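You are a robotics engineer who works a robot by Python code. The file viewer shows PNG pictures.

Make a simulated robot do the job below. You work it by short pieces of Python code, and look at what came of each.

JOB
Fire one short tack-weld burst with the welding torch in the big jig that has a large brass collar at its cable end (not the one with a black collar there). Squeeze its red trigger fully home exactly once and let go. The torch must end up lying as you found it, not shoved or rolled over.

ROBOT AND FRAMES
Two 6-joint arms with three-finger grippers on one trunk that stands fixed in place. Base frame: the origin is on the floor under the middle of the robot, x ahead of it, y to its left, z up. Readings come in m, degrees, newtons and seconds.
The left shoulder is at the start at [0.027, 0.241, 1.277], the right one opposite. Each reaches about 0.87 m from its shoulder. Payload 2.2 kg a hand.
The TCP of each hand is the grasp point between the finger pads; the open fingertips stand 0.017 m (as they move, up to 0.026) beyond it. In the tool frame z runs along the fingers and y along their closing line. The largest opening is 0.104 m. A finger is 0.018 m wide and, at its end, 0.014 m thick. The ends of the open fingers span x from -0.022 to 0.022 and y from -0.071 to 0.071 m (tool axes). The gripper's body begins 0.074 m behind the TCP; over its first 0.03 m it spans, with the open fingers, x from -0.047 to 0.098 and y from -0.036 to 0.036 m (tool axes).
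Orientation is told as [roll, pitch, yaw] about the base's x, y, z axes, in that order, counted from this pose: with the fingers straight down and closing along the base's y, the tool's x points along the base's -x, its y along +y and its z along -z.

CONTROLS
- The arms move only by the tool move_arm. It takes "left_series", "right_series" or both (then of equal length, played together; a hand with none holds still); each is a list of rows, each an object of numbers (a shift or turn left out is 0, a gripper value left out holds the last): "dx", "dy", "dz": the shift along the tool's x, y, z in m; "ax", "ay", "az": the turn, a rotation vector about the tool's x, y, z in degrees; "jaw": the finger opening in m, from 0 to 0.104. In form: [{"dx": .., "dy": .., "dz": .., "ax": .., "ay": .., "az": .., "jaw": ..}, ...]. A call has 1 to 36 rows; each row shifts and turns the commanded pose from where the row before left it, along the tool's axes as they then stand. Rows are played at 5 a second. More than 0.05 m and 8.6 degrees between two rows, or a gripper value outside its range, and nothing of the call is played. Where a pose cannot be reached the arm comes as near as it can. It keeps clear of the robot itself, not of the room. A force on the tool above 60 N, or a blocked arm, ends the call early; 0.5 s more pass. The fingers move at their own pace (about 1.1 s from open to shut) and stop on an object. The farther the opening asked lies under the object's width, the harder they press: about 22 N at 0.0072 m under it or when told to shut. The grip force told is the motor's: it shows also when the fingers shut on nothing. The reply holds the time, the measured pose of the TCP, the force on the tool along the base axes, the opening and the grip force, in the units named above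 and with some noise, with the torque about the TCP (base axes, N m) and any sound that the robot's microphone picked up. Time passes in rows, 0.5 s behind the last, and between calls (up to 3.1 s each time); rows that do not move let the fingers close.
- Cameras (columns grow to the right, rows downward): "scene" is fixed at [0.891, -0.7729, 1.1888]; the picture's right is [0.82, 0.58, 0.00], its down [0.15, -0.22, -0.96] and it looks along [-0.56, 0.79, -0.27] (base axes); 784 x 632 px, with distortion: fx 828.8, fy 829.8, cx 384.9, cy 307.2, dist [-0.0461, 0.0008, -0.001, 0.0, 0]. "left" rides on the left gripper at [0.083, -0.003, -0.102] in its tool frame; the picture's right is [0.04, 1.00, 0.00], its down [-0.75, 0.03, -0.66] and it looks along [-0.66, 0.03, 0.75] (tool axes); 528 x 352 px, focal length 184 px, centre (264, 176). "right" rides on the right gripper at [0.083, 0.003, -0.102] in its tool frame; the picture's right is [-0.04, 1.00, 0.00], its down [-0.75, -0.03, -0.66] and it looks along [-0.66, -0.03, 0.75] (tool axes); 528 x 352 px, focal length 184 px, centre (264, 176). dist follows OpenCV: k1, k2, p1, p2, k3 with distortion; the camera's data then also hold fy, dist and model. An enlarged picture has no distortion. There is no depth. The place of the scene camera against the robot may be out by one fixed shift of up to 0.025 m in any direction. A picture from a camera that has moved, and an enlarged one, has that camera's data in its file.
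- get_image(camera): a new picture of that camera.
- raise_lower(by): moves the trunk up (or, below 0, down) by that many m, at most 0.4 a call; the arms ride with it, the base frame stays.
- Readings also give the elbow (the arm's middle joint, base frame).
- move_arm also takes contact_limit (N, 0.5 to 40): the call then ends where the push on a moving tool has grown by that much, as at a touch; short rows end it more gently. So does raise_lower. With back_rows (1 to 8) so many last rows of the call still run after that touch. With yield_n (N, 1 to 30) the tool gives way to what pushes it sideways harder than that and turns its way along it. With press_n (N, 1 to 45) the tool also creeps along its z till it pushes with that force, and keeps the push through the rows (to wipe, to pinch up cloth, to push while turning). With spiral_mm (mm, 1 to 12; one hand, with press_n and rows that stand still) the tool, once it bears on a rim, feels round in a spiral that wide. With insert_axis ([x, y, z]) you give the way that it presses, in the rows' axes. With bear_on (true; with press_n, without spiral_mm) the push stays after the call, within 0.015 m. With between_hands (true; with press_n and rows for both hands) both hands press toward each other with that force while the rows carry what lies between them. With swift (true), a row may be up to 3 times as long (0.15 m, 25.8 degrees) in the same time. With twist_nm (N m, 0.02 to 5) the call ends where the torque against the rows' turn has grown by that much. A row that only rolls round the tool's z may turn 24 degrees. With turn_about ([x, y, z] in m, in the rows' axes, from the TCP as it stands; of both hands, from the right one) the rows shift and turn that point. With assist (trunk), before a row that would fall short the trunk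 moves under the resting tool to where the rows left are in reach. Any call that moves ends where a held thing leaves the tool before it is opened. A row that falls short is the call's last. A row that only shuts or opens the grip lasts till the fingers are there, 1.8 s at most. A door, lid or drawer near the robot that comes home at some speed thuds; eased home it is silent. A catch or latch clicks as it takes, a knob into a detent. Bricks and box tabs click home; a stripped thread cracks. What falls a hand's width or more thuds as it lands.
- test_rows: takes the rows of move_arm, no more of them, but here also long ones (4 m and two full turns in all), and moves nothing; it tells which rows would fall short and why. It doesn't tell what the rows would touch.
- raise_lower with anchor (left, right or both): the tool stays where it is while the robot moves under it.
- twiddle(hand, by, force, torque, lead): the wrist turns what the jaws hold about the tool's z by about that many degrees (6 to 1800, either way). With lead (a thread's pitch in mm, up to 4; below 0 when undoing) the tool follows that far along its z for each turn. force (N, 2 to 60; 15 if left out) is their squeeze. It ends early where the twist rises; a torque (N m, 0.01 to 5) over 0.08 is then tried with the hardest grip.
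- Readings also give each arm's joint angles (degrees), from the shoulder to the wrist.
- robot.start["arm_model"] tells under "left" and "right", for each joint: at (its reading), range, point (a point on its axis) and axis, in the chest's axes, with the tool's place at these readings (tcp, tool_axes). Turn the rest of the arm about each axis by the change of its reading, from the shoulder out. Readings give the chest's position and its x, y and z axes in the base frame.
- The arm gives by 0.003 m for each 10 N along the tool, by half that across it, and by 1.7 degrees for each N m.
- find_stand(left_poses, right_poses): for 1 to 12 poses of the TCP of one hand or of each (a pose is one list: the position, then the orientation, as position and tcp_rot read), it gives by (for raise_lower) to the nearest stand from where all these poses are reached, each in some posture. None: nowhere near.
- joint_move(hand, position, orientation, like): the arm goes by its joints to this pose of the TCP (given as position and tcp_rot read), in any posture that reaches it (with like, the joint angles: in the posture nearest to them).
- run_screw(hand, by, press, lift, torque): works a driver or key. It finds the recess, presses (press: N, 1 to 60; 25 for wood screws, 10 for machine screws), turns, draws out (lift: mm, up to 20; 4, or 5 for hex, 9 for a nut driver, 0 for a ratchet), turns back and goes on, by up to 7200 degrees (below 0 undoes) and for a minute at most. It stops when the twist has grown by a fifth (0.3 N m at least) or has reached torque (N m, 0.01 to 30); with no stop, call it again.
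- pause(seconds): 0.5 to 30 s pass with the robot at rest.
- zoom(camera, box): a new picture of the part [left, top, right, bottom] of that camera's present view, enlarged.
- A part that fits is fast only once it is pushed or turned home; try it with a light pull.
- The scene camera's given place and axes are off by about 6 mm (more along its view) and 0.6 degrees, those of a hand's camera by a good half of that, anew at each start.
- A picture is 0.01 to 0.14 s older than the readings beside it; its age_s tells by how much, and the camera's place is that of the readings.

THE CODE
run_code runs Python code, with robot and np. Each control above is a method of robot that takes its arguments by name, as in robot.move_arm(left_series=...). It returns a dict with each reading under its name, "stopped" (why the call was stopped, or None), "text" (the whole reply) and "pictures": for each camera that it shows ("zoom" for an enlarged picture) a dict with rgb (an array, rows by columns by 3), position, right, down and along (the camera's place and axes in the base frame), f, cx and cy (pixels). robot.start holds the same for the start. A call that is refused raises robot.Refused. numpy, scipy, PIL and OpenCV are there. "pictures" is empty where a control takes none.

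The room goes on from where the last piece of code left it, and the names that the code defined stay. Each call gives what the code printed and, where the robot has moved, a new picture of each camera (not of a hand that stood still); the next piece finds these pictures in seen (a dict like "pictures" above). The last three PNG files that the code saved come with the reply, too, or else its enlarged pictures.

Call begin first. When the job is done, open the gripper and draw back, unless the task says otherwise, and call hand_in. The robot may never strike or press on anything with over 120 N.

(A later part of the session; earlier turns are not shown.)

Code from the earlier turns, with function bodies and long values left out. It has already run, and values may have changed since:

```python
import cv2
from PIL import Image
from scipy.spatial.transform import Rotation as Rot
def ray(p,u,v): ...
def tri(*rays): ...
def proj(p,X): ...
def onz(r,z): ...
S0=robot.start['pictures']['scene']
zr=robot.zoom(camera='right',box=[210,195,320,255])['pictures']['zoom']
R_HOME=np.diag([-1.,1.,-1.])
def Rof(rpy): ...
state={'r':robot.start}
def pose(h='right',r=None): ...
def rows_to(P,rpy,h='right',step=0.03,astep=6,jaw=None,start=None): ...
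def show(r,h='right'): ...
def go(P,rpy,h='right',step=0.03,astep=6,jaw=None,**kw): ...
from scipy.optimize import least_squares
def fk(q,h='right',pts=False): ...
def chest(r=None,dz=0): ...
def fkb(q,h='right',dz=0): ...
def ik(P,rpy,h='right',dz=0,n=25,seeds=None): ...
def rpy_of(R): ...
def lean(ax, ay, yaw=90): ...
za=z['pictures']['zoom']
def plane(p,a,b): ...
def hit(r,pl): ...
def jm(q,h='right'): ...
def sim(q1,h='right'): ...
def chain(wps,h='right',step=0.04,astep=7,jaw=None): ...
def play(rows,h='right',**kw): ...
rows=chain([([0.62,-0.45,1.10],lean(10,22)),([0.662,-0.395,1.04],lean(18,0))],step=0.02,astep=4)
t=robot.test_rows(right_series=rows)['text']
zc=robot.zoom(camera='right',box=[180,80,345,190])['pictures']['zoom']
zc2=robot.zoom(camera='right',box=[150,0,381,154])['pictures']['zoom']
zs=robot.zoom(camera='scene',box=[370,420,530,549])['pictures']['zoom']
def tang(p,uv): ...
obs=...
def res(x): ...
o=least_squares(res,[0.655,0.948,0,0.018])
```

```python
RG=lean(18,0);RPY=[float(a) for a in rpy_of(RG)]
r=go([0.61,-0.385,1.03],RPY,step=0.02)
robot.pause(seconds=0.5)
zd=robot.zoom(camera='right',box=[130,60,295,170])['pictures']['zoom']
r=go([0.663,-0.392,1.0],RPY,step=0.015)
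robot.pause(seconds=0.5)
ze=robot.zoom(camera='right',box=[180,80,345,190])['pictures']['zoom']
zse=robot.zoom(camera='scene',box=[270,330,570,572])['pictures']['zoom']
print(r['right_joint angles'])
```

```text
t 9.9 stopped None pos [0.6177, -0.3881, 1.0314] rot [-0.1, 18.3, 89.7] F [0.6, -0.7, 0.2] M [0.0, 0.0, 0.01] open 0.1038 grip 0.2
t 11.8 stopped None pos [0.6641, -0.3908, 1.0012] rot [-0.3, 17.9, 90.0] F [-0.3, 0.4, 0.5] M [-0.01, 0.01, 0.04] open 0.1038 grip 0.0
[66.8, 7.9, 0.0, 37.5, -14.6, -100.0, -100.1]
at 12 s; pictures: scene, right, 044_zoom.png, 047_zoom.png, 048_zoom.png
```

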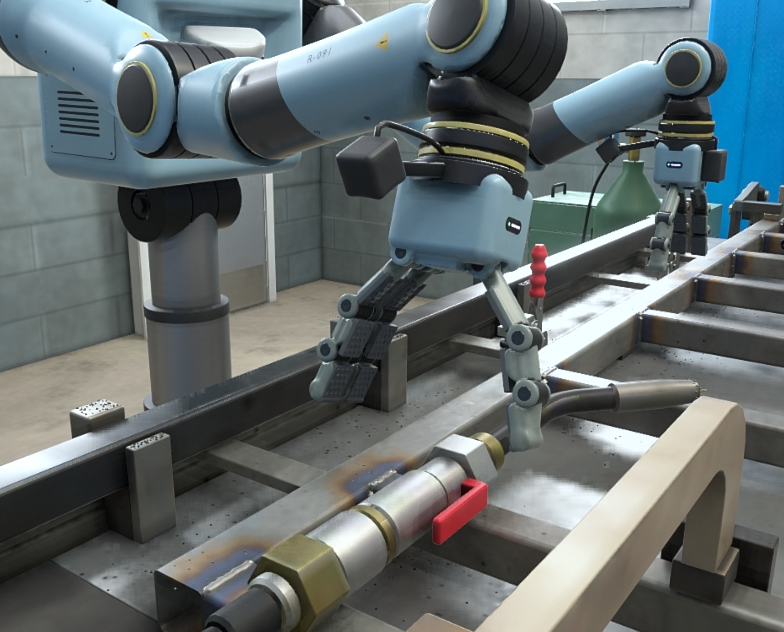

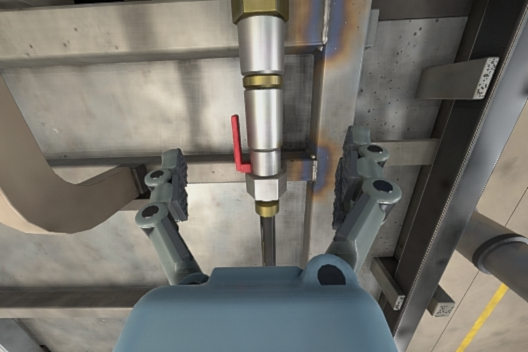

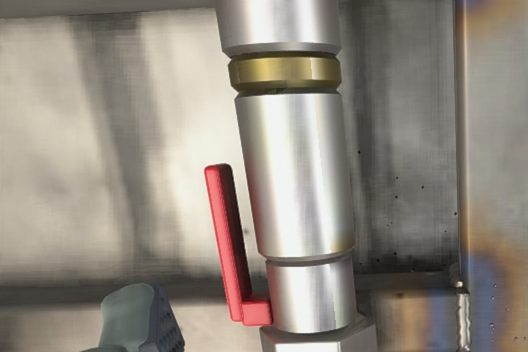

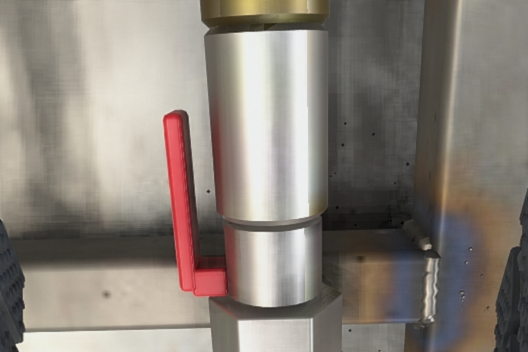

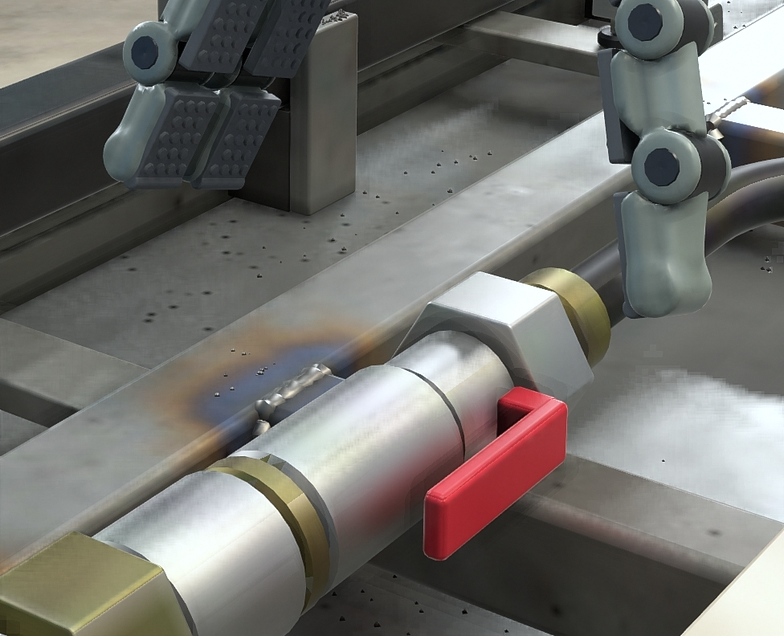

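```python
print('trig free top',tri(ray(zc,190,122),ray(zd,212,169),ray(ze,173,117)))
print('trig root outer top',tri(ray(zc,194,267),ray(zd,231,321),ray(ze,182,291)))
print('hex',tri(ray(zc,244,290),ray(ze,237,320)),tri(ray(zc,300,289),ray(ze,311,319)))
print('spatter',tri(ray(zc,215,186),ray(ze,208,191)),tri(ray(zc,358,136),ray(zd,397,177),ray(ze,374,133)))
print('tube spatter',tri(ray(zc,433,273),ray(zd,492,325),ray(ze,463,295)))
obs=[(zc,(216,60)),(zc,(226,200)),(zc,(318,60)),(zc,(317,200)),(zd,(235,100)),(zd,(258,250)),(zd,(342,100)),(zd,(354,245)),(ze,(204,40)),(ze,(218,212)),(ze,(329,40)),(ze,(328,208))]
o=least_squares(res,[0.655,0.948,0,0.018]);print(o.x,o.fun)
r=robot.pause(seconds=0.5);state['r']=r;show(r)
p,R=pose()
for n,t in [('thumb tip in',[0,-0.052,0.017]),('thumb tip +x',[0.009,-0.052,0.017]),('f1 tip',[0.022,0.052,0.017]),('f2 tip',[-0.022,0.052,0.017])]:
    print(n,p+R@t,proj(zse,p+R@t),proj(seen['right'],p+R@t))
```

```text
trig free top (array([ 0.6902, -0.424 ,  0.9455]), [0.0014317562976457342, 0.0010905755761537563, 0.0006390641531097516])
trig root outer top (array([ 0.6927, -0.3701,  0.9469]), [0.001609469961662455, 0.0009871176562883557, 0.0009342331542161147])
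hex (array([ 0.6713, -0.3764,  0.986 ]), [0.0003534745670922558, 0.0003534745670921203]) (array([ 0.6531, -0.3807,  0.9967]), [0.0008265374251580462, 0.0008265374251578528])
spatter (array([ 0.6887, -0.3909,  0.8904]), [0.0009332562606264211, 0.000933256260626438]) (array([ 0.6287, -0.4161,  0.93  ]), [0.000640214204948004, 0.00031612234404242135, 0.0009375001775191311])
tube spatter (array([ 0.5936, -0.3565,  0.9234]), [0.0014369476554965377, 0.00064917924669472, 0.0008011385738831027])
[0.662  0.9423 0.0004 0.0173] [ 0.73    0.2803 -0.2149 -0.624  -0.1997 -0.09    0.0817 -0.3557 -0.1201
 -0.6065  0.6131  0.5059]
t 12.8 stopped None pos [0.664, -0.3909, 1.0009] rot [-0.3, 17.9, 90.0] F [0.9, -0.5, 0.1] M [0.01, 0.01, -0.01] open 0.1038 grip 0.0
thumb tip in [ 0.7161 -0.396   0.985 ] [655.9028 359.1887] [196.4472 158.5416]
thumb tip +x [ 0.7161 -0.4046  0.9877] [637.8722 362.4049] [193.151  148.9751]
f1 tip [ 0.6121 -0.4171  0.9912] [198.8356 248.5425] [333.3612 128.2976]
f2 tip [ 0.6121 -0.3753  0.9777] [304.8301 243.0417] [322.7425 175.3486]
at 13 s; pictures: scene
```

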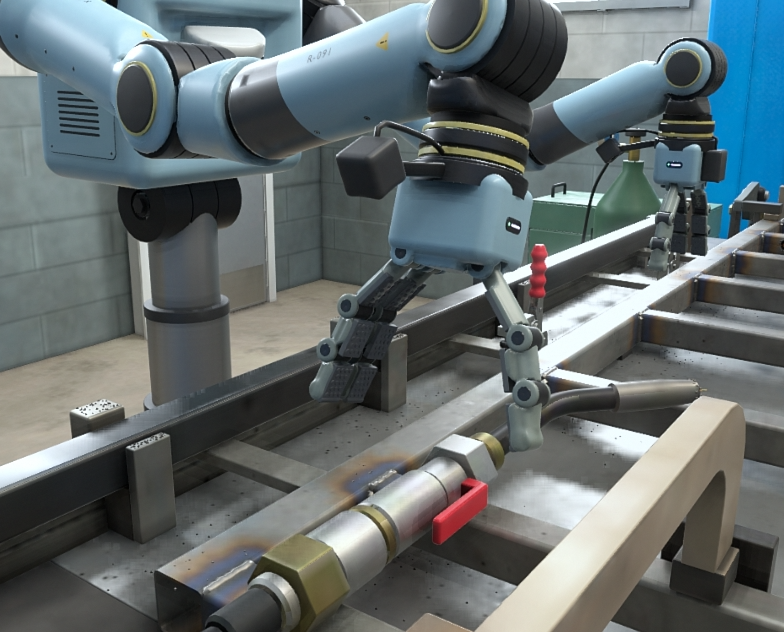

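```python
G=np.array([0.669,-0.411,0.942]);zt=RG[:,2]
r=go(G-zt*0.055,RPY,step=0.01,jaw=0.068)
r=robot.pause(seconds=0.5);state['r']=r;show(r)
zf=robot.zoom(camera='right',box=[180,80,345,190])['pictures']['zoom']
zsf=robot.zoom(camera='scene',box=[270,330,570,572])['pictures']['zoom']
```

```text
t 13.6 stopped None pos [0.6685, -0.3938, 0.9942] rot [0.0, 17.8, 90.1] F [-0.2, -0.8, 0.0] M [-0.03, -0.03, 0.0] open 0.0681 grip 0.1
t 14.1 stopped None pos [0.6686, -0.3938, 0.994] rot [0.0, 17.8, 90.1] F [-0.7, 0.1, -0.5] M [-0.01, 0.03, -0.02] open 0.0681 grip 0.1
at 14 s; pictures: scene, right, 054_zoom.png, 055_zoom.png
```

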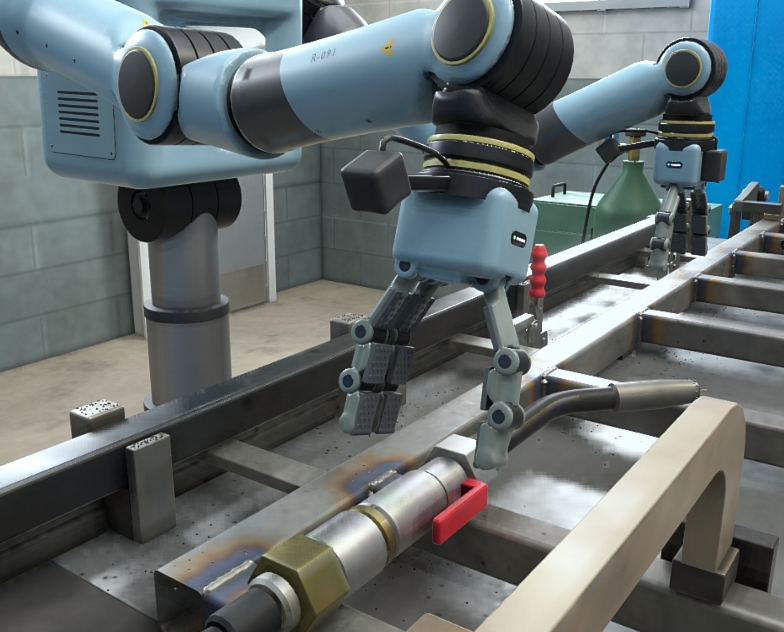

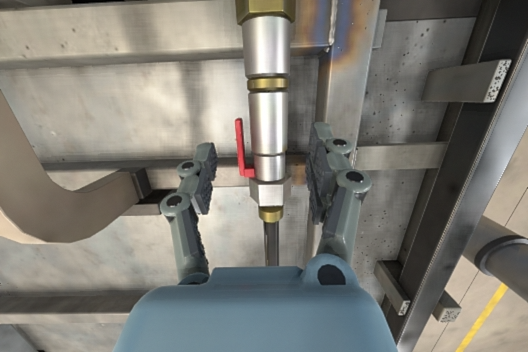

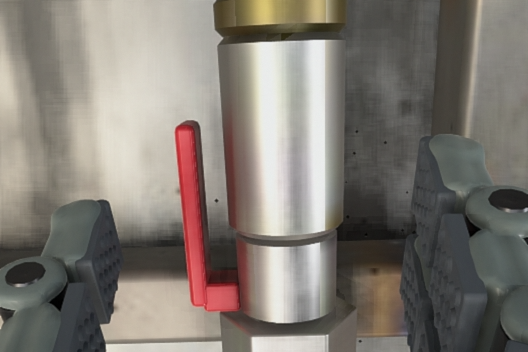

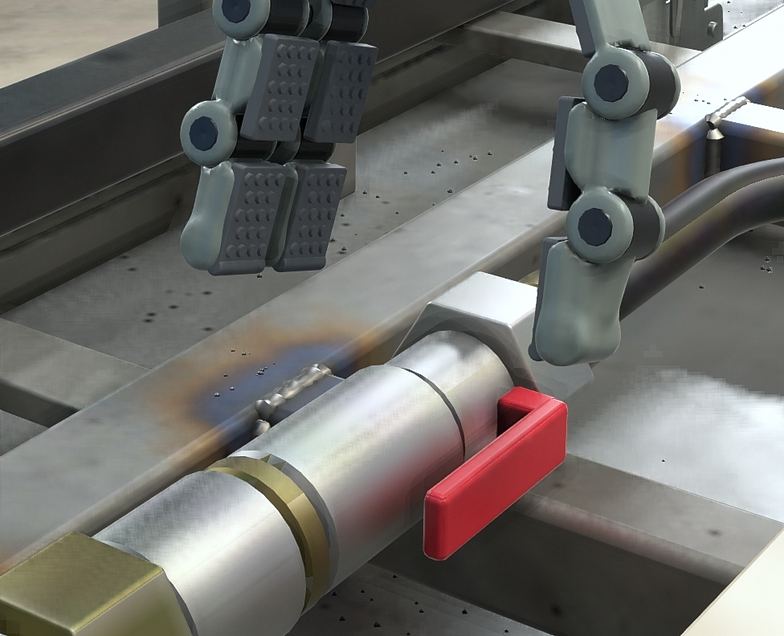

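```python
pts={'thumbtip':[(zf,(104,201)),(zsf,(531,357))],
'f1tip':[(zf,(419,139)),(zsf,(211,272))],
'trigfree_out':[(zf,(176,127)),(ze,(165,117)),(zc,(183,122)),(zd,(205,169)),(zs,(345,496))],
'trigroot_out':[(zf,(191,305)),(ze,(182,291)),(zc,(194,267)),(zd,(231,321)),(zs,(574,318))],
'hexA':[(zc,(244,290)),(ze,(237,320)),(zf,(249,337)),(zs,(468,172))],
'hexB':[(zc,(300,289)),(ze,(311,319)),(zf,(326,336)),(zs,(316,127))]}
def sh(p,s):
    if p['position'][1]<-0.7:
        q=dict(p);q['position']=p['position']+s;return q
    return p
def f(s):
    out=[]
    for k,v in pts.items():
        rays=[ray(sh(p,s),*uv) for p,uv in v];X,_=tri(*rays)
        for o_,d in rays: out+=list(np.cross(X-o_,d)*1000)
    p,R=pose();X,_=tri(*[ray(sh(p_,s),*uv) for p_,uv in pts['thumbtip']])
    out.append(((R.T@(X-p))[2]-0.024)*500)
    return np.r_[out,s*30]
o=least_squares(f,np.zeros(3));SS=o.x;print(SS)
p,R=pose()
for k,v in pts.items():
    X,e=tri(*[ray(sh(p_,SS),*uv) for p_,uv in v]);print(k,X,R.T@(X-p),np.round(e,4))
X,_=tri(*[ray(sh(p_,SS),*uv) for p_,uv in pts['trigfree_out']])
Y=hit(ray(sh(zs,SS),345,606),(X,np.array([1,0,0.])));print('trig bottom',Y)
X,_=tri(*[ray(sh(p_,SS),*uv) for p_,uv in pts['thumbtip']])
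Y=hit(ray(sh(zsf,SS),544,239),(X,R[:,0]));print('pad top',R.T@(Y-p))
```

```text
[ 0.0119 -0.0013 -0.0086]
thumbtip [ 0.7063 -0.4111  0.9763] [ 0.0111 -0.0377  0.0221] [0.0003 0.0003]
f1tip [ 0.6318 -0.4238  0.9808] [0.0244 0.0368 0.0217] [0.0003 0.0003]
trigfree_out [ 0.6929 -0.424   0.9445] [ 0.0137 -0.0242  0.0563] [0.0005 0.0008 0.0014 0.0011 0.0005]
trigroot_out [ 0.6934 -0.3691  0.9437] [-0.0388 -0.0248  0.0403] [0.0001 0.0011 0.0015 0.0012 0.0005]
hexA [ 0.674  -0.3634  0.9556] [-0.0407 -0.0055  0.0273] [0.0013 0.0008 0.0005 0.0002]
hexB [ 0.6513 -0.3632  0.9557] [-0.0409  0.0172  0.0271] [0.0018 0.0012 0.0008 0.0003]
trig bottom [ 0.6929 -0.4226  0.9299]
pad top [ 0.0111 -0.0355 -0.0024]
at 14 s; pictures: none, as the robot has not moved
```

```python
G=np.array([0.669,-0.4115,0.945])
rows=rows_to(G,RPY,step=0.006);print(robot.test_rows(right_series=rows)['text'])
r=play(rows,contact_limit=4)
r=robot.pause(seconds=0.5);state['r']=r;show(r)
zg=robot.zoom(camera='right',box=[180,80,345,190])['pictures']['zoom']
zsg=robot.zoom(camera='scene',box=[320,400,540,577])['pictures']['zoom']
```

```text
every row is in reach
t 16.7 stopped None pos [0.667, -0.4083, 0.9441] rot [0.0, 17.8, 90.1] F [0.0, 0.6, 0.4] M [0.0, -0.02, 0.0] open 0.0681 grip 0.0
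[70.4, 9.2, 0.0, 20.0, -14.4, -86.3, -98.0]
t 17.2 stopped None pos [0.667, -0.4085, 0.944] rot [0.0, 17.8, 90.1] F [-0.5, 0.9, -1.4] M [-0.01, 0.0, 0.02] open 0.0681 grip 0.0
at 17 s; pictures: scene, right, 060_zoom.png, 061_zoom.png
```

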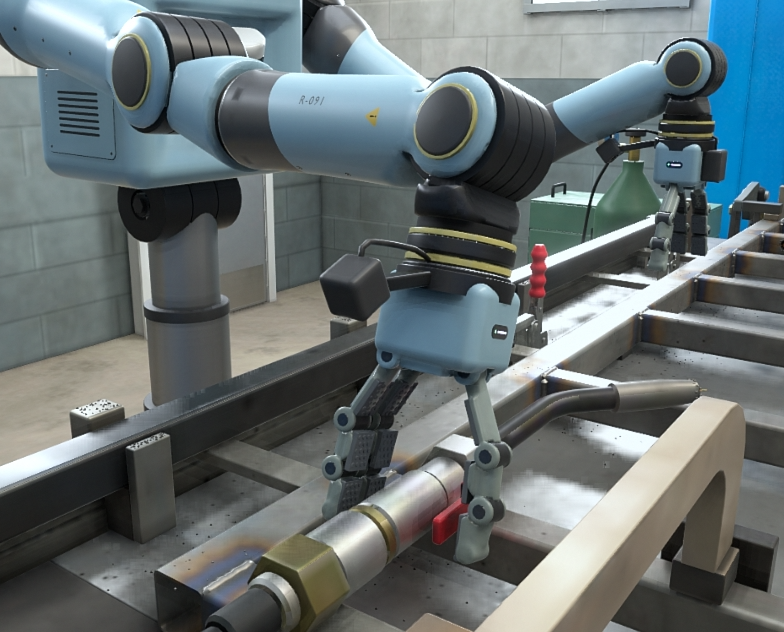

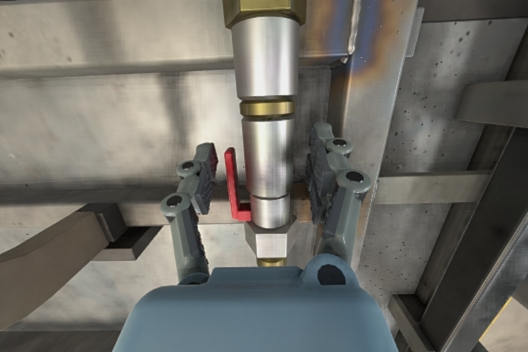

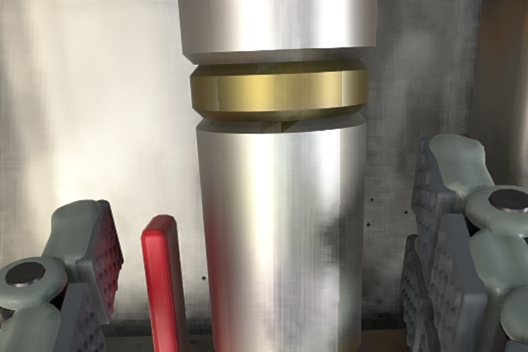

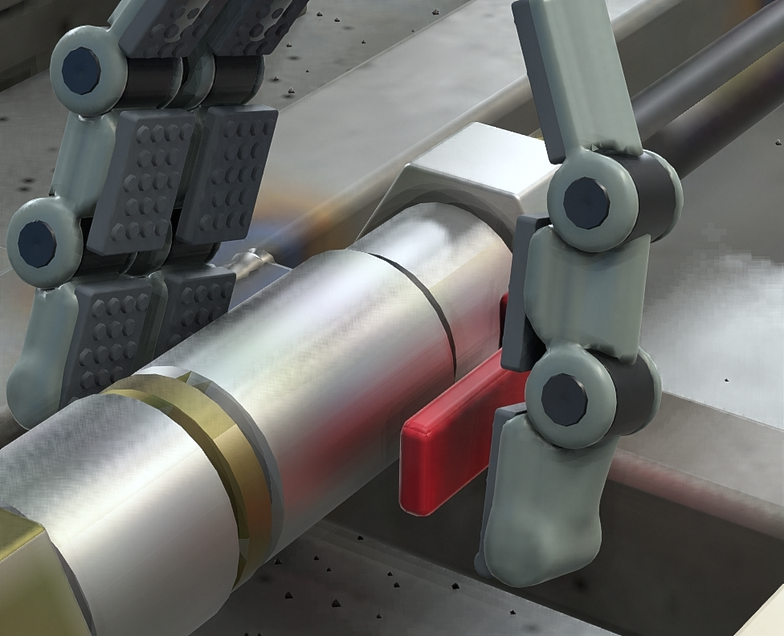

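```python
r=go(G-zt*0.06-[0.001,0,0],RPY,step=0.01)
RL=Rot.from_rotvec([0,-np.radians(25),0]).as_matrix()@R_HOME
print([ (np.round(s),fkb(np.insert(s,2,0),'left',-0.05)[2][3]) for s in ik(np.array([0.68,0.241,1.04]),RL,'left',dz=-0.05,n=6)])
print([ (np.round(s),fkb(np.insert(s,2,0),'left',0)[2][3]) for s in ik(np.array([0.68,0.241,1.09]),RL,'left',dz=0,n=6)])
RL1=Rot.from_rotvec([0,-np.radians(15),0]).as_matrix()@R_HOME
rowsL=chain([([0.645,0.241,1.04],RL1),([0.70,0.241,1.10],RL)],h='left',step=0.015,astep=4)
t=robot.test_rows(left_series=rowsL)['text'];print(t)
if 'every row' in t: r=play(rowsL,h='left',contact_limit=6);print(r['left_elbow'])
```

```text
t 19.1 stopped None pos [0.6693, -0.3931, 1.0022] rot [0.4, 18.1, 89.8] F [0.0, 0.0, -0.3] M [0.0, 0.02, 0.02] open 0.0681 grip 0.0
[(array([  57.,    0.,   74.,    0., -104.,   -0.]), array([0.3252, 0.2409, 1.0562]))]
[(array([  57.,    0.,   74.,    0., -104.,   -0.]), array([0.3252, 0.2409, 1.1062]))]
every row is in reach
t 25.4 stopped None pos [0.7007, 0.2418, 1.0991] rot [0.1, -25.1, -0.2] F [-0.8, 0.1, 0.4] M [-0.01, 0.01, 0.0] open 0.1039 grip 0.1
[60.7, 0.0, 0.0, 67.5, 0.0, -101.5, -0.1]
[0.3381, 0.2402, 1.127]
at 25 s; pictures: scene, right, left
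```

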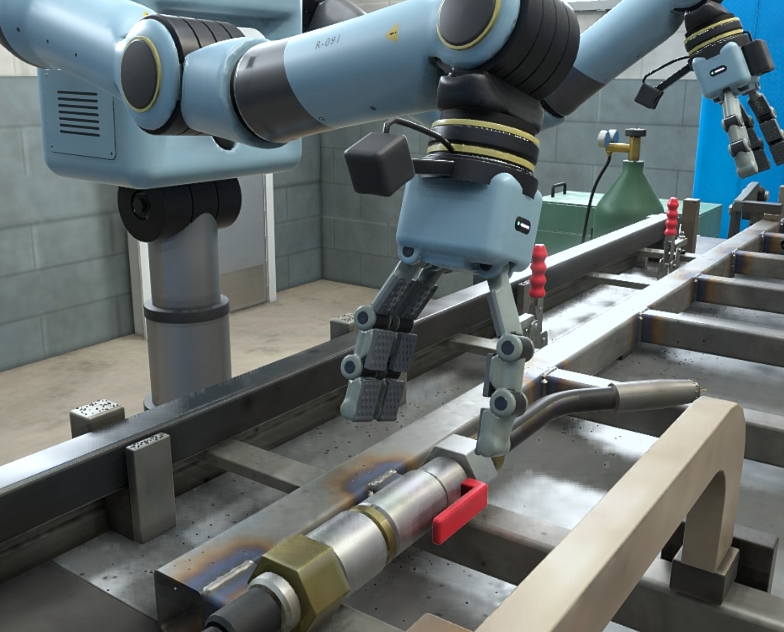

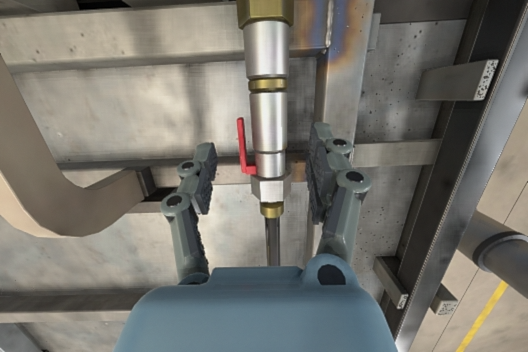

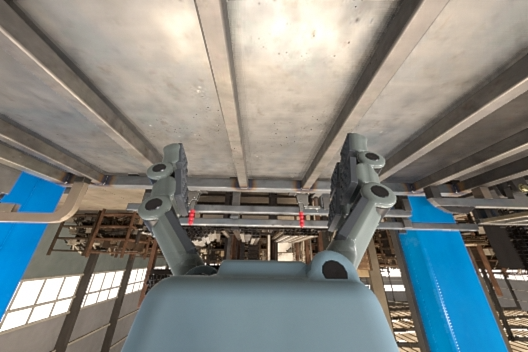

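```python
r=robot.raise_lower(by=-0.05,anchor='both');state['r']=r;show(r);print(r['text'])
z1=robot.zoom(camera='scene',box=[654,170,784,275])
z2=robot.zoom(camera='left',box=[368,40,528,200])
```

```text
t 27.1 stopped None pos [0.6695, -0.3939, 1.0033] rot [0.4, 18.2, 89.8] F [-0.1, -0.1, 0.7] M [0.02, -0.03, -0.01] open 0.0681 grip 0.1
time: 27.1
left_position: [0.6987, 0.24, 1.1007]
left_tcp_rot: [0.1, -25.2, -0.2]
left_wrist_force: [0.2, 0.8, -0.4]
left_moment: [0.02, -0.02, -0.01]
left_opening: 0.1039
left_finger_force: 0.0
left_joint angles: [66.7, -0.1, 0.0, 68.0, 0.0, -106.8, -0.1]
left_elbow: [0.3549, 0.2409, 1.1013]
right_position: [0.6695, -0.3939, 1.0033]
right_tcp_rot: [0.4, 18.2, 89.8]
right_wrist_force: [-0.1, -0.1, 0.7]
right_moment: [0.02, -0.03, -0.01]
right_opening: 0.0681
right_finger_force: 0.1
right_joint angles: [72.5, 8.1, 0.0, 37.7, -15.8, -105.0, -101.8]
right_elbow: [0.3619, -0.2903, 1.1383]
trunk travel left (down, up): [-0.419, 0.322]
chest position: [0.0119, -0.0003, 1.2256]
chest axes: [[0.9989, 0.0, -0.047], [0.0, 1.0, -0.0001], [0.047, 0.0001, 0.9989]]
at 27 s; pictures: scene, 068_zoom.png, 069_zoom.png
```

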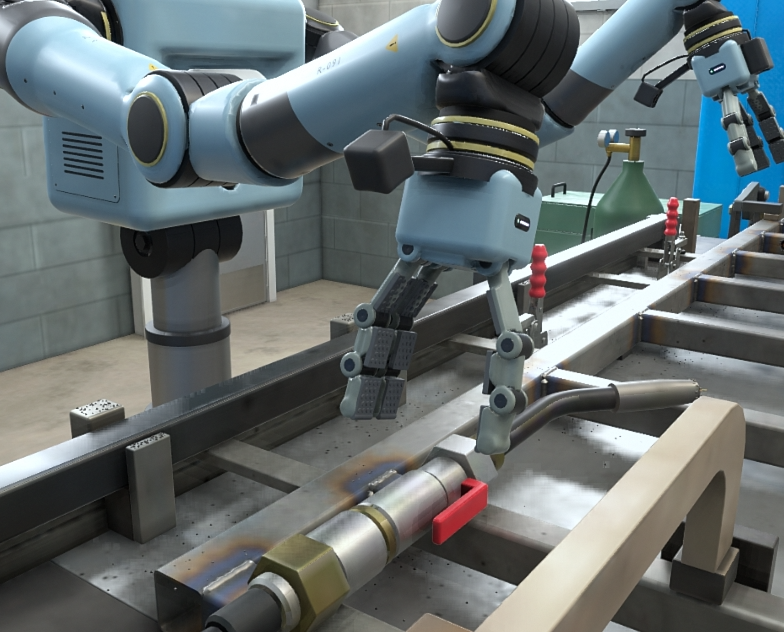

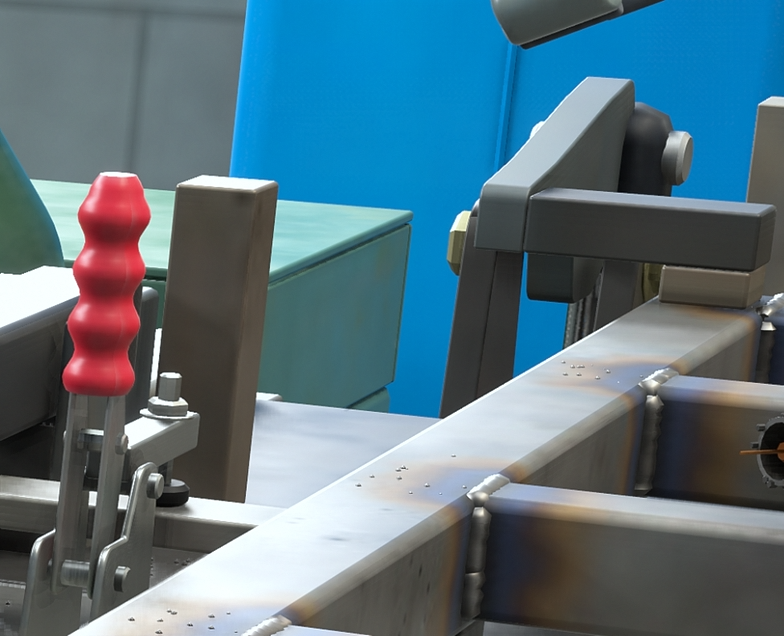

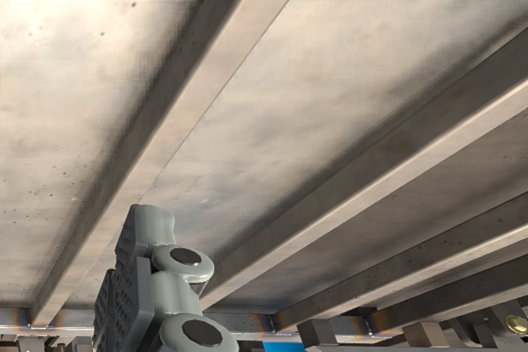

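```python
G=np.array([0.6685,-0.4115,0.9455])
rows=rows_to(G,RPY,step=0.006);t=robot.test_rows(right_series=rows)['text'];print(t)
r=play(rows,contact_limit=4)
r=robot.pause(seconds=0.5);state['r']=r;show(r)
zg=robot.zoom(camera='right',box=[180,100,345,210])['pictures']['zoom']
zsg=robot.zoom(camera='scene',box=[320,400,540,577])['pictures']['zoom']
```

```text
every row is in reach
t 30.7 stopped None pos [0.6686, -0.4101, 0.946] rot [-0.1, 18.1, 89.9] F [0.6, -0.3, 0.5] M [0.05, 0.0, 0.01] open 0.0681 grip 0.0
[68.8, 9.6, 0.0, 34.7, -14.3, -98.0, -101.0]
t 31.2 stopped None pos [0.6681, -0.4103, 0.9447] rot [0.0, 18.1, 89.8] F [0.3, -0.2, -0.5] M [-0.04, 0.03, 0.01] open 0.0681 grip 0.1
at 31 s; pictures: scene, right, 074_zoom.png, 075_zoom.png
```

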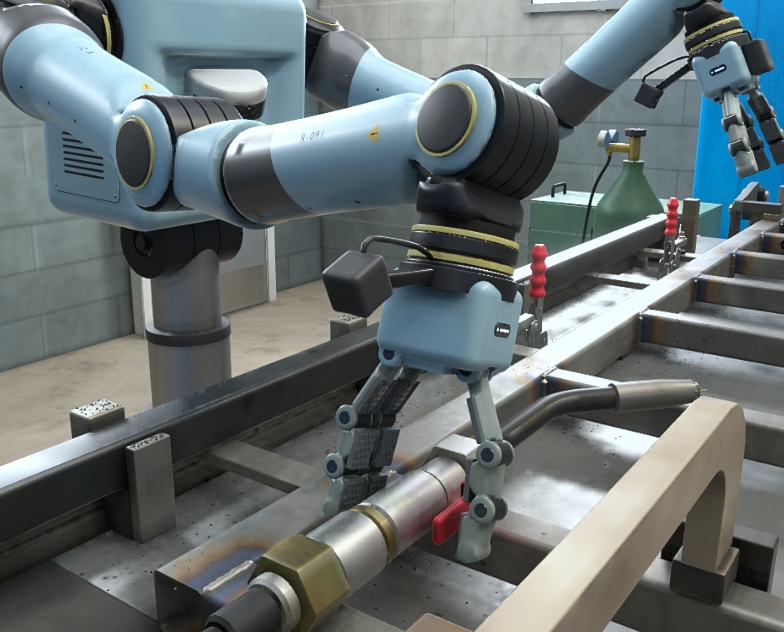

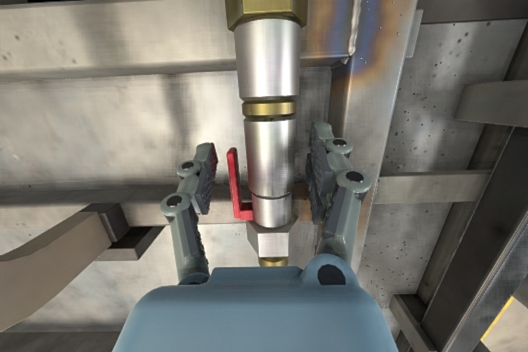

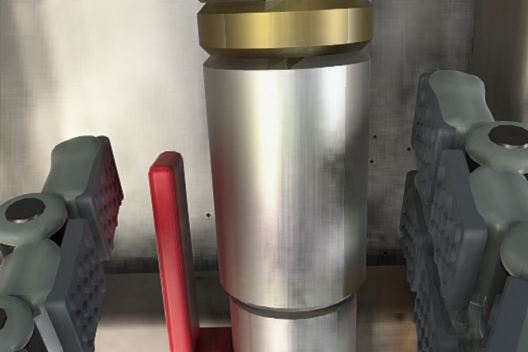

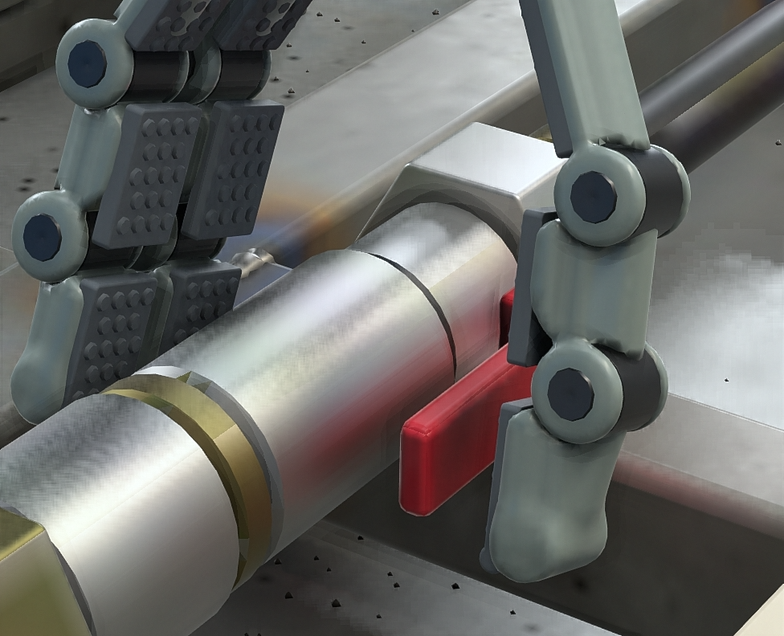

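```python
G=np.array([0.6683,-0.412,0.9455])
rows=rows_to(G,RPY,step=0.006,jaw=0.061)+[dict(jaw=0.055),dict(jaw=0.055)]
r=play(rows)
r=robot.pause(seconds=0.5);state['r']=r;show(r)
zh=robot.zoom(camera='right',box=[205,115,325,195])['pictures']['zoom']
zsh=robot.zoom(camera='scene',box=[320,400,540,577])['pictures']['zoom']
```

```text
t 31.8 stopped None pos [0.6684, -0.4129, 0.9461] rot [-0.4, 17.9, 90.3] F [-0.3, -0.9, -0.4] M [0.0, 0.01, 0.0] open 0.0547 grip 0.1
[68.5, 9.9, 0.0, 35.4, -13.7, -97.9, -101.7]
t 32.3 stopped None pos [0.6683, -0.4131, 0.9461] rot [-0.4, 17.9, 90.3] F [0.3, -0.2, -0.5] M [0.0, 0.02, 0.04] open 0.0547 grip 0.0
at 32 s; pictures: scene, right, 079_zoom.png, 080_zoom.png
```

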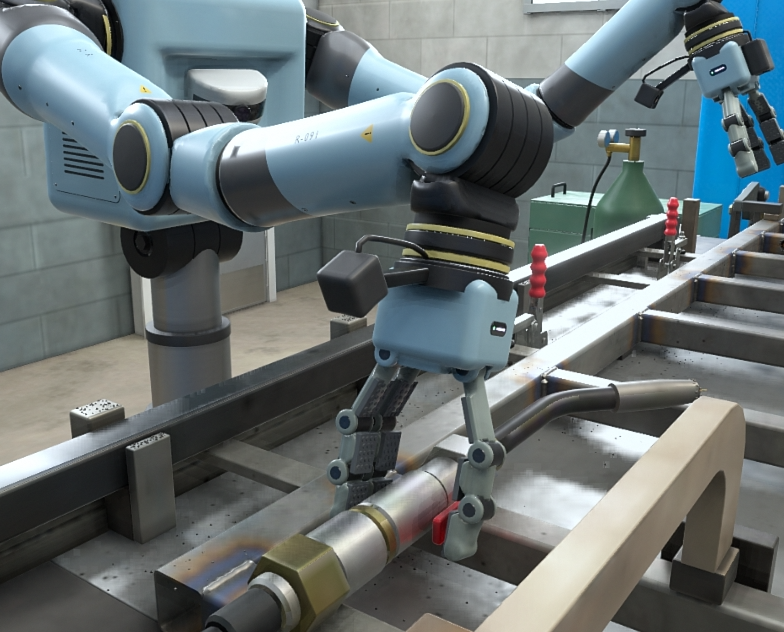

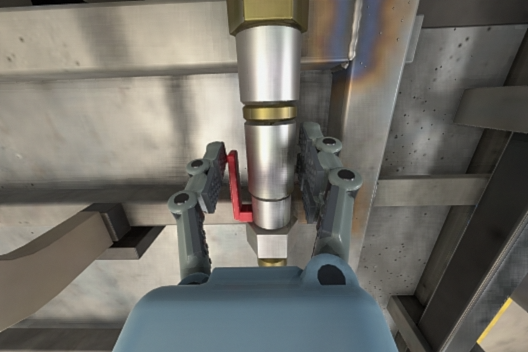

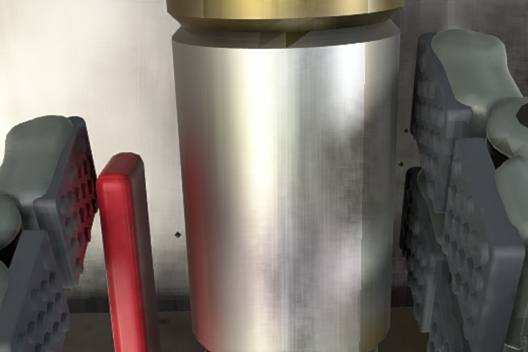

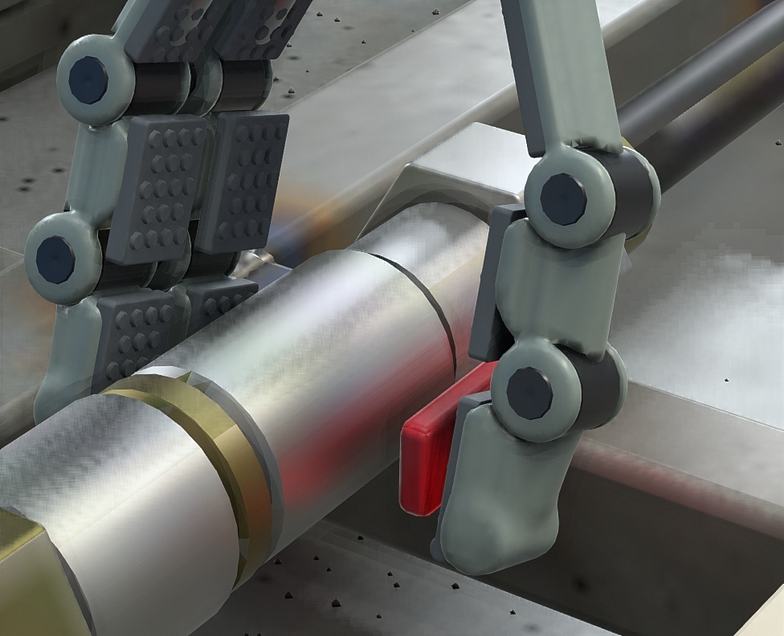

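```python
sq=[dict(jaw=0.049,dy=0.0002),dict(jaw=0.044,dy=0.0014),dict(jaw=0.038,dy=0.0014),dict(jaw=0.031,dy=0.0002),dict(jaw=0.031,dy=0.0001)]
rel=[dict(jaw=0.046,dy=-0.0017),dict(jaw=0.056,dy=-0.0016),dict(jaw=0.068)]
r1b=None
try:
    r1=robot.move_arm(right_series=sq)
    if r1['right_opening']>0.0435:
        r1b=robot.move_arm(right_series=[dict(jaw=0.024,dy=0.0001)])
    zq=robot.zoom(camera='right',box=[205,115,325,235])
finally:
    r2=robot.move_arm(right_series=rel);state['r']=r2
print(r1['text']);print('----')
if r1b: print(r1b['text']);print('----')
print(zq['text']);print('----')
print(r2['text'])
print(r1['pictures'].keys())
zi=robot.zoom(camera='right',box=[205,115,325,235])
zsi=robot.zoom(camera='scene',box=[320,400,540,577])
```

```text
time: 34.3
left_position: [0.7012, 0.2404, 1.0991]
left_tcp_rot: [0.1, -25.1, -0.1]
left_wrist_force: [0.5, 0.1, 0.1]
left_moment: [-0.02, 0.01, 0.01]
left_opening: 0.1039
left_finger_force: 0.2
left_joint angles: [66.6, 0.0, 0.0, 68.0, 0.0, -106.8, -0.1]
left_elbow: [0.3549, 0.2409, 1.1013]
right_position: [0.6659, -0.4133, 0.9461]
right_tcp_rot: [-0.4, 18.2, 89.9]
right_wrist_force: [1.6, -0.5, 1.2]
right_moment: [0.02, -0.11, -0.06]
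right_opening: 0.0424
right_finger_force: 21.5
right_joint angles: [67.2, 10.0, 0.0, 37.8, -13.8, -98.9, -101.6]
right_elbow: [0.3538, -0.2988, 1.1087]
right joints allow a turn about the tool's z of: [270.0, -70.0]
trunk travel left (down, up): [-0.419, 0.322]
chest position: [0.0136, 0.0007, 1.2272]
chest axes: [[0.9989, 0.0001, -0.0475], [-0.0001, 1.0, 0.0], [0.0475, 0.0, 0.9989]]
heard: click
----
2.93 times; it has an f, cx and cy of its own
----
time: 35.2
left_position: [0.7011, 0.2401, 1.0995]
left_tcp_rot: [0.1, -25.1, -0.2]
left_wrist_force: [0.6, -0.1, 0.4]
left_moment: [0.03, 0.01, -0.04]
left_opening: 0.1039
left_finger_force: 0.0
left_joint angles: [66.6, 0.0, 0.0, 68.0, 0.0, -106.8, -0.1]
left_elbow: [0.3549, 0.2409, 1.1013]
right_position: [0.6673, -0.4126, 0.9462]
right_tcp_rot: [-0.2, 17.8, 90.5]
right_wrist_force: [0.2, 0.2, -0.3]
right_moment: [-0.01, 0.0, 0.0]
right_opening: 0.0678
right_finger_force: 0.2
right_joint angles: [68.5, 9.9, 0.0, 35.3, -13.6, -97.9, -101.8]
right_elbow: [0.3548, -0.2996, 1.1161]
right joints allow a turn about the tool's z of: [270.0, -70.0]
trunk travel left (down, up): [-0.419, 0.322]
chest position: [0.0133, 0.0006, 1.2272]
chest axes: [[0.9989, -0.0001, -0.0473], [0.0001, 1.0, 0.0001], [0.0473, -0.0001, 0.9989]]
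dict_keys([])
at 35 s; pictures: scene, right, 083_zoom.png, 085_zoom.png, 086_zoom.png
```

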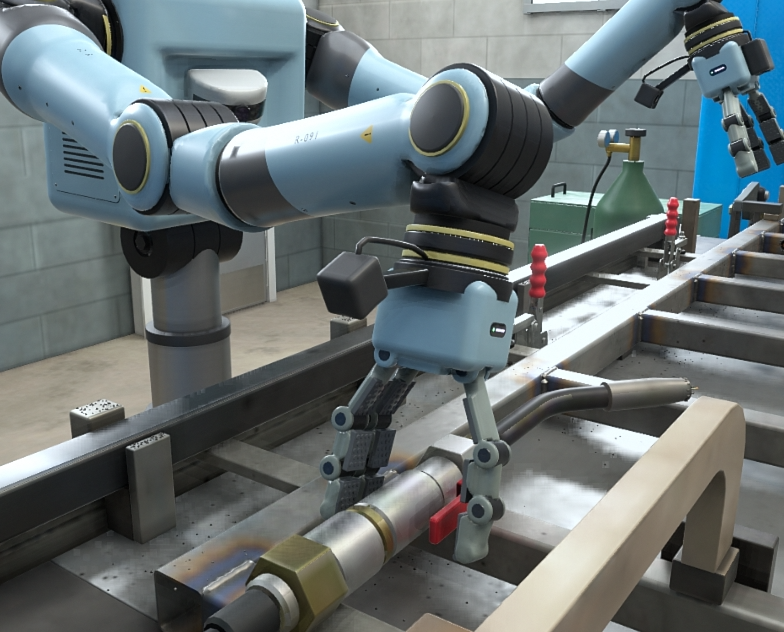

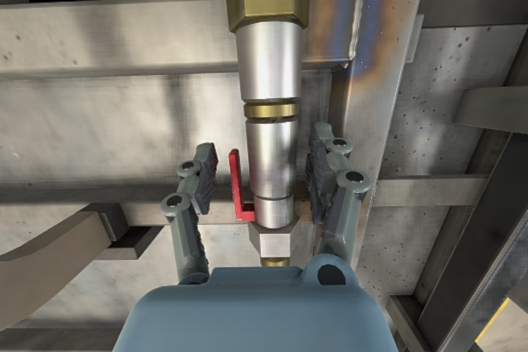

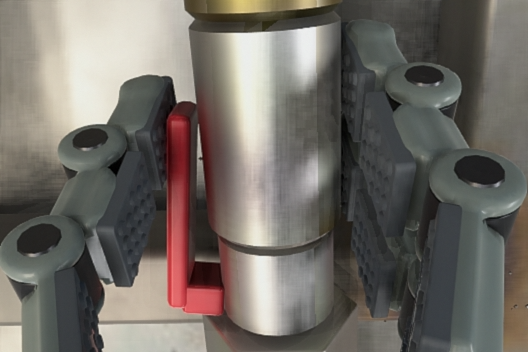

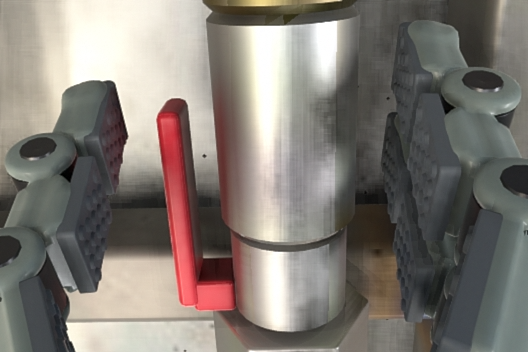

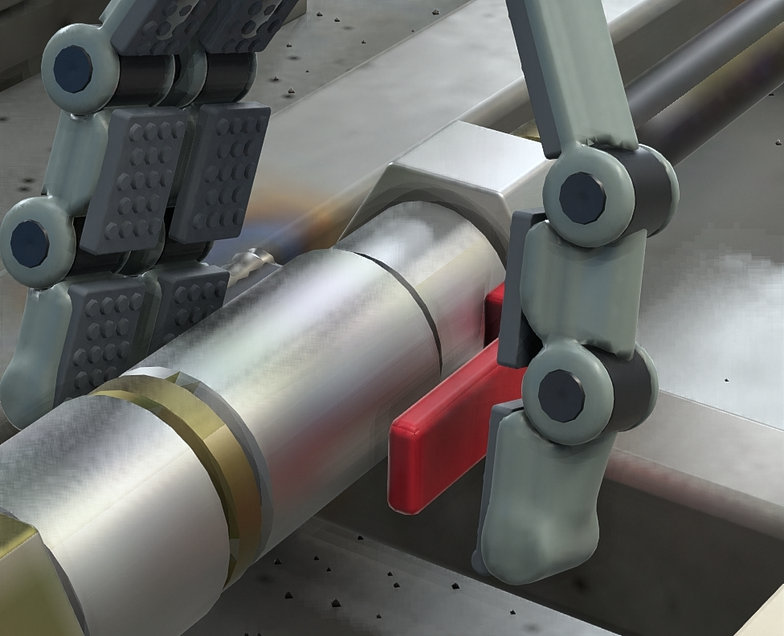

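```python
p,R=pose()
r=play(rows_to(p-zt*0.06,RPY,step=0.008),contact_limit=4)
rows=chain([([0.63,-0.40,1.06],lean(18,10)),([0.60,-0.42,1.10],lean(12,25))],step=0.015,astep=4,jaw=0.104)
t=robot.test_rows(right_series=rows)['text'];print(t)
if 'every row' in t and not r['stopped']: r=play(rows)
r=robot.pause(seconds=1);state['r']=r;show(r)
S1=robot.get_image(camera='scene')['pictures']['scene']
a=S0['rgb'][350:632,180:740];b=S1['rgb'][350:632,180:740]
Image.fromarray(np.vstack([a,b,((a.astype(int)+b)//2).astype(np.uint8)])).save('cmp.png')
g0=cv2.cvtColor(S0['rgb'],cv2.COLOR_RGB2GRAY);g1=cv2.cvtColor(S1['rgb'],cv2.COLOR_RGB2GRAY)
for n,(u,v),D in [('collar',(300,575),0.42),('trigger',(460,512),0.48),('nozzle',(650,395),0.62)]:
    T=g0[v-22:v+22,u-30:u+30];m=cv2.matchTemplate(g1[v-42:v+42,u-50:u+50],T,cv2.TM_CCOEFF_NORMED);_,s,_,l=cv2.minMaxLoc(m)
    print(n,l[0]-20,l[1]-20,round(s,2),'mm~',round(np.hypot(l[0]-20,l[1]-20)*D/829*1000,1))
```

```text
t 38.1 stopped None pos [0.6685, -0.3949, 1.0021] rot [-0.1, 18.2, 89.8] F [0.3, 0.6, 0.0] M [0.01, 0.01, 0.01] open 0.0678 grip 0.1
[71.6, 8.2, 0.0, 39.6, -15.6, -105.6, -102.1]
right hand would fall short: row 4, 5, 6, 7, 8 (row 4: joint 5 at its end (1 is at the shoulder); short by 0.006 m and 1.0 degrees; the last pose is in reach with the trunk moved by 0.05 m; with assist the robot looks for a place from which the rows are in reach)
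t 39.1 stopped None pos [0.6684, -0.3952, 1.0021] rot [-0.1, 18.2, 89.8] F [0.3, -1.1, -0.4] M [-0.01, 0.03, 0.02] open 0.0678 grip 0.0
collar -1 2 0.93 mm~ 1.1
trigger -4 0 0.96 mm~ 2.3
nozzle -5 -2 0.98 mm~ 4.0
at 39 s; pictures: scene, right, cmp.png
```

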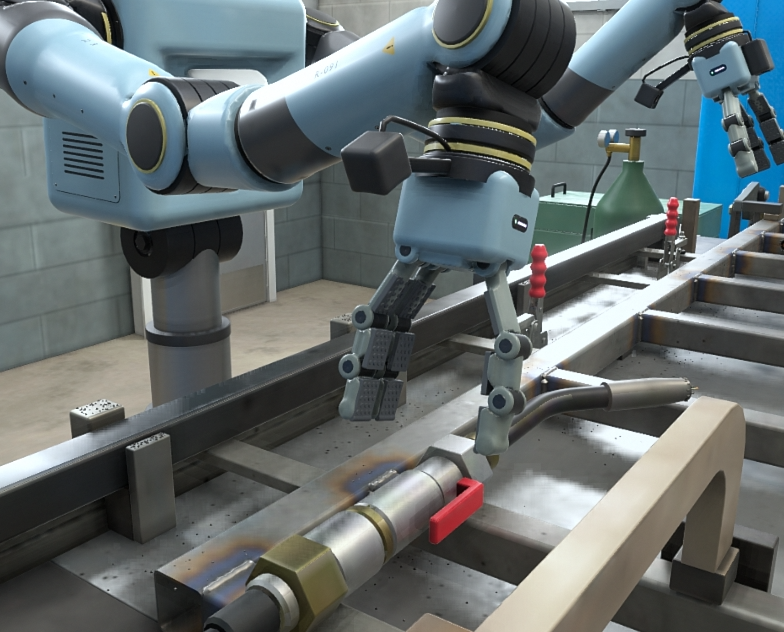

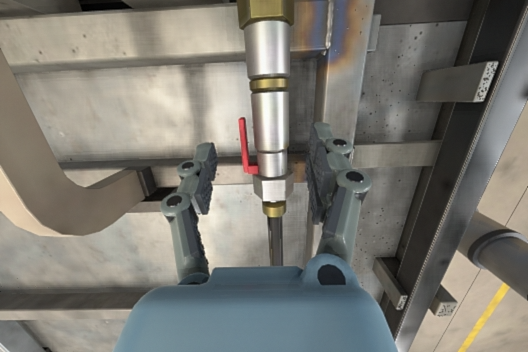

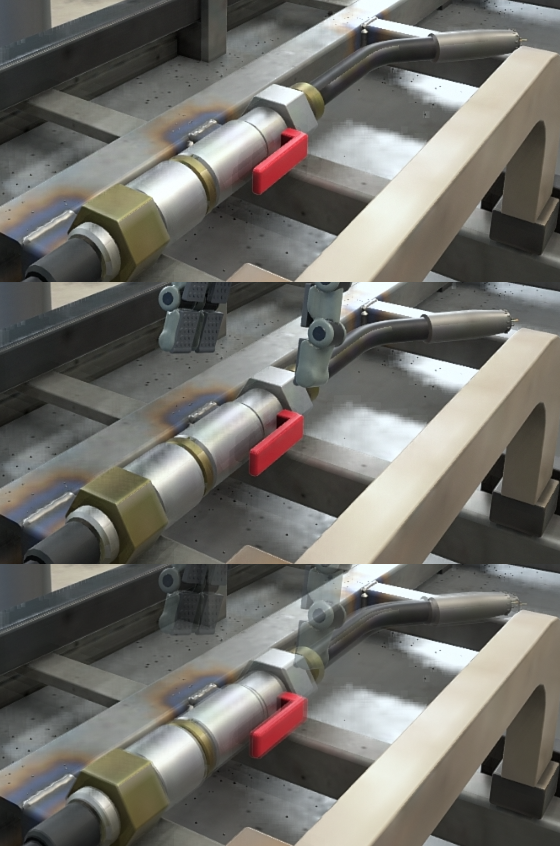

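```python
for wps in ([([0.665,-0.40,1.05],lean(16,12)),([0.66,-0.41,1.12],lean(12,30))],[([0.675,-0.40,1.05],lean(16,12)),([0.68,-0.41,1.12],lean(12,30))]):
    rows=chain(wps,step=0.015,astep=4)
    for w in rows[3:]: w['jaw']=0.104
    t=robot.test_rows(right_series=rows)['text'];print(t)
    if 'every row' in t:
        r=play(rows);break
r=robot.pause(seconds=1);state['r']=r;show(r)
```

```text
every row is in reach
t 41.4 stopped None pos [0.6576, -0.41, 1.1218] rot [-30.6, 10.4, 84.0] F [0.5, 0.3, 0.3] M [0.03, 0.0, 0.0] open 0.1038 grip 0.1
[60.8, 17.1, 0.0, 81.0, 3.3, -108.5, -96.9]
t 42.4 stopped None pos [0.6578, -0.4101, 1.122] rot [-30.6, 10.4, 84.0] F [0.0, 0.4, 0.4] M [0.02, -0.03, -0.02] open 0.1038 grip 0.0
at 42 s; pictures: scene, right
```

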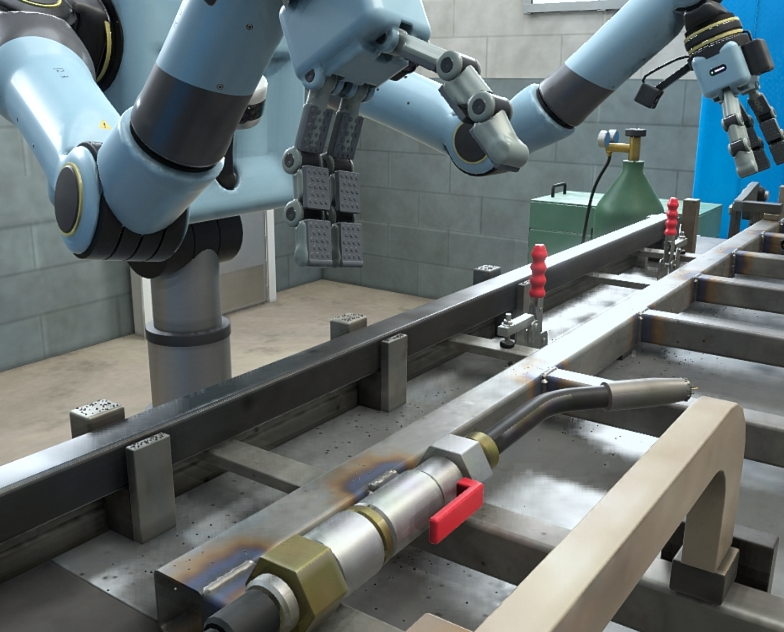

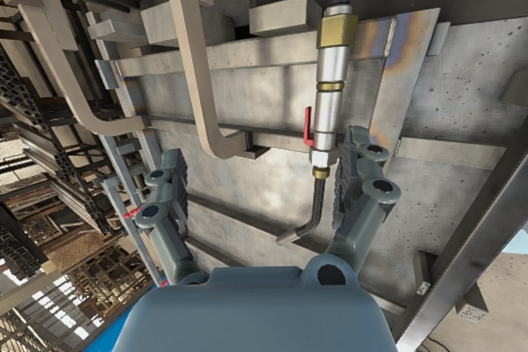

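Request:
hand_in()

```text
Handed in.
```

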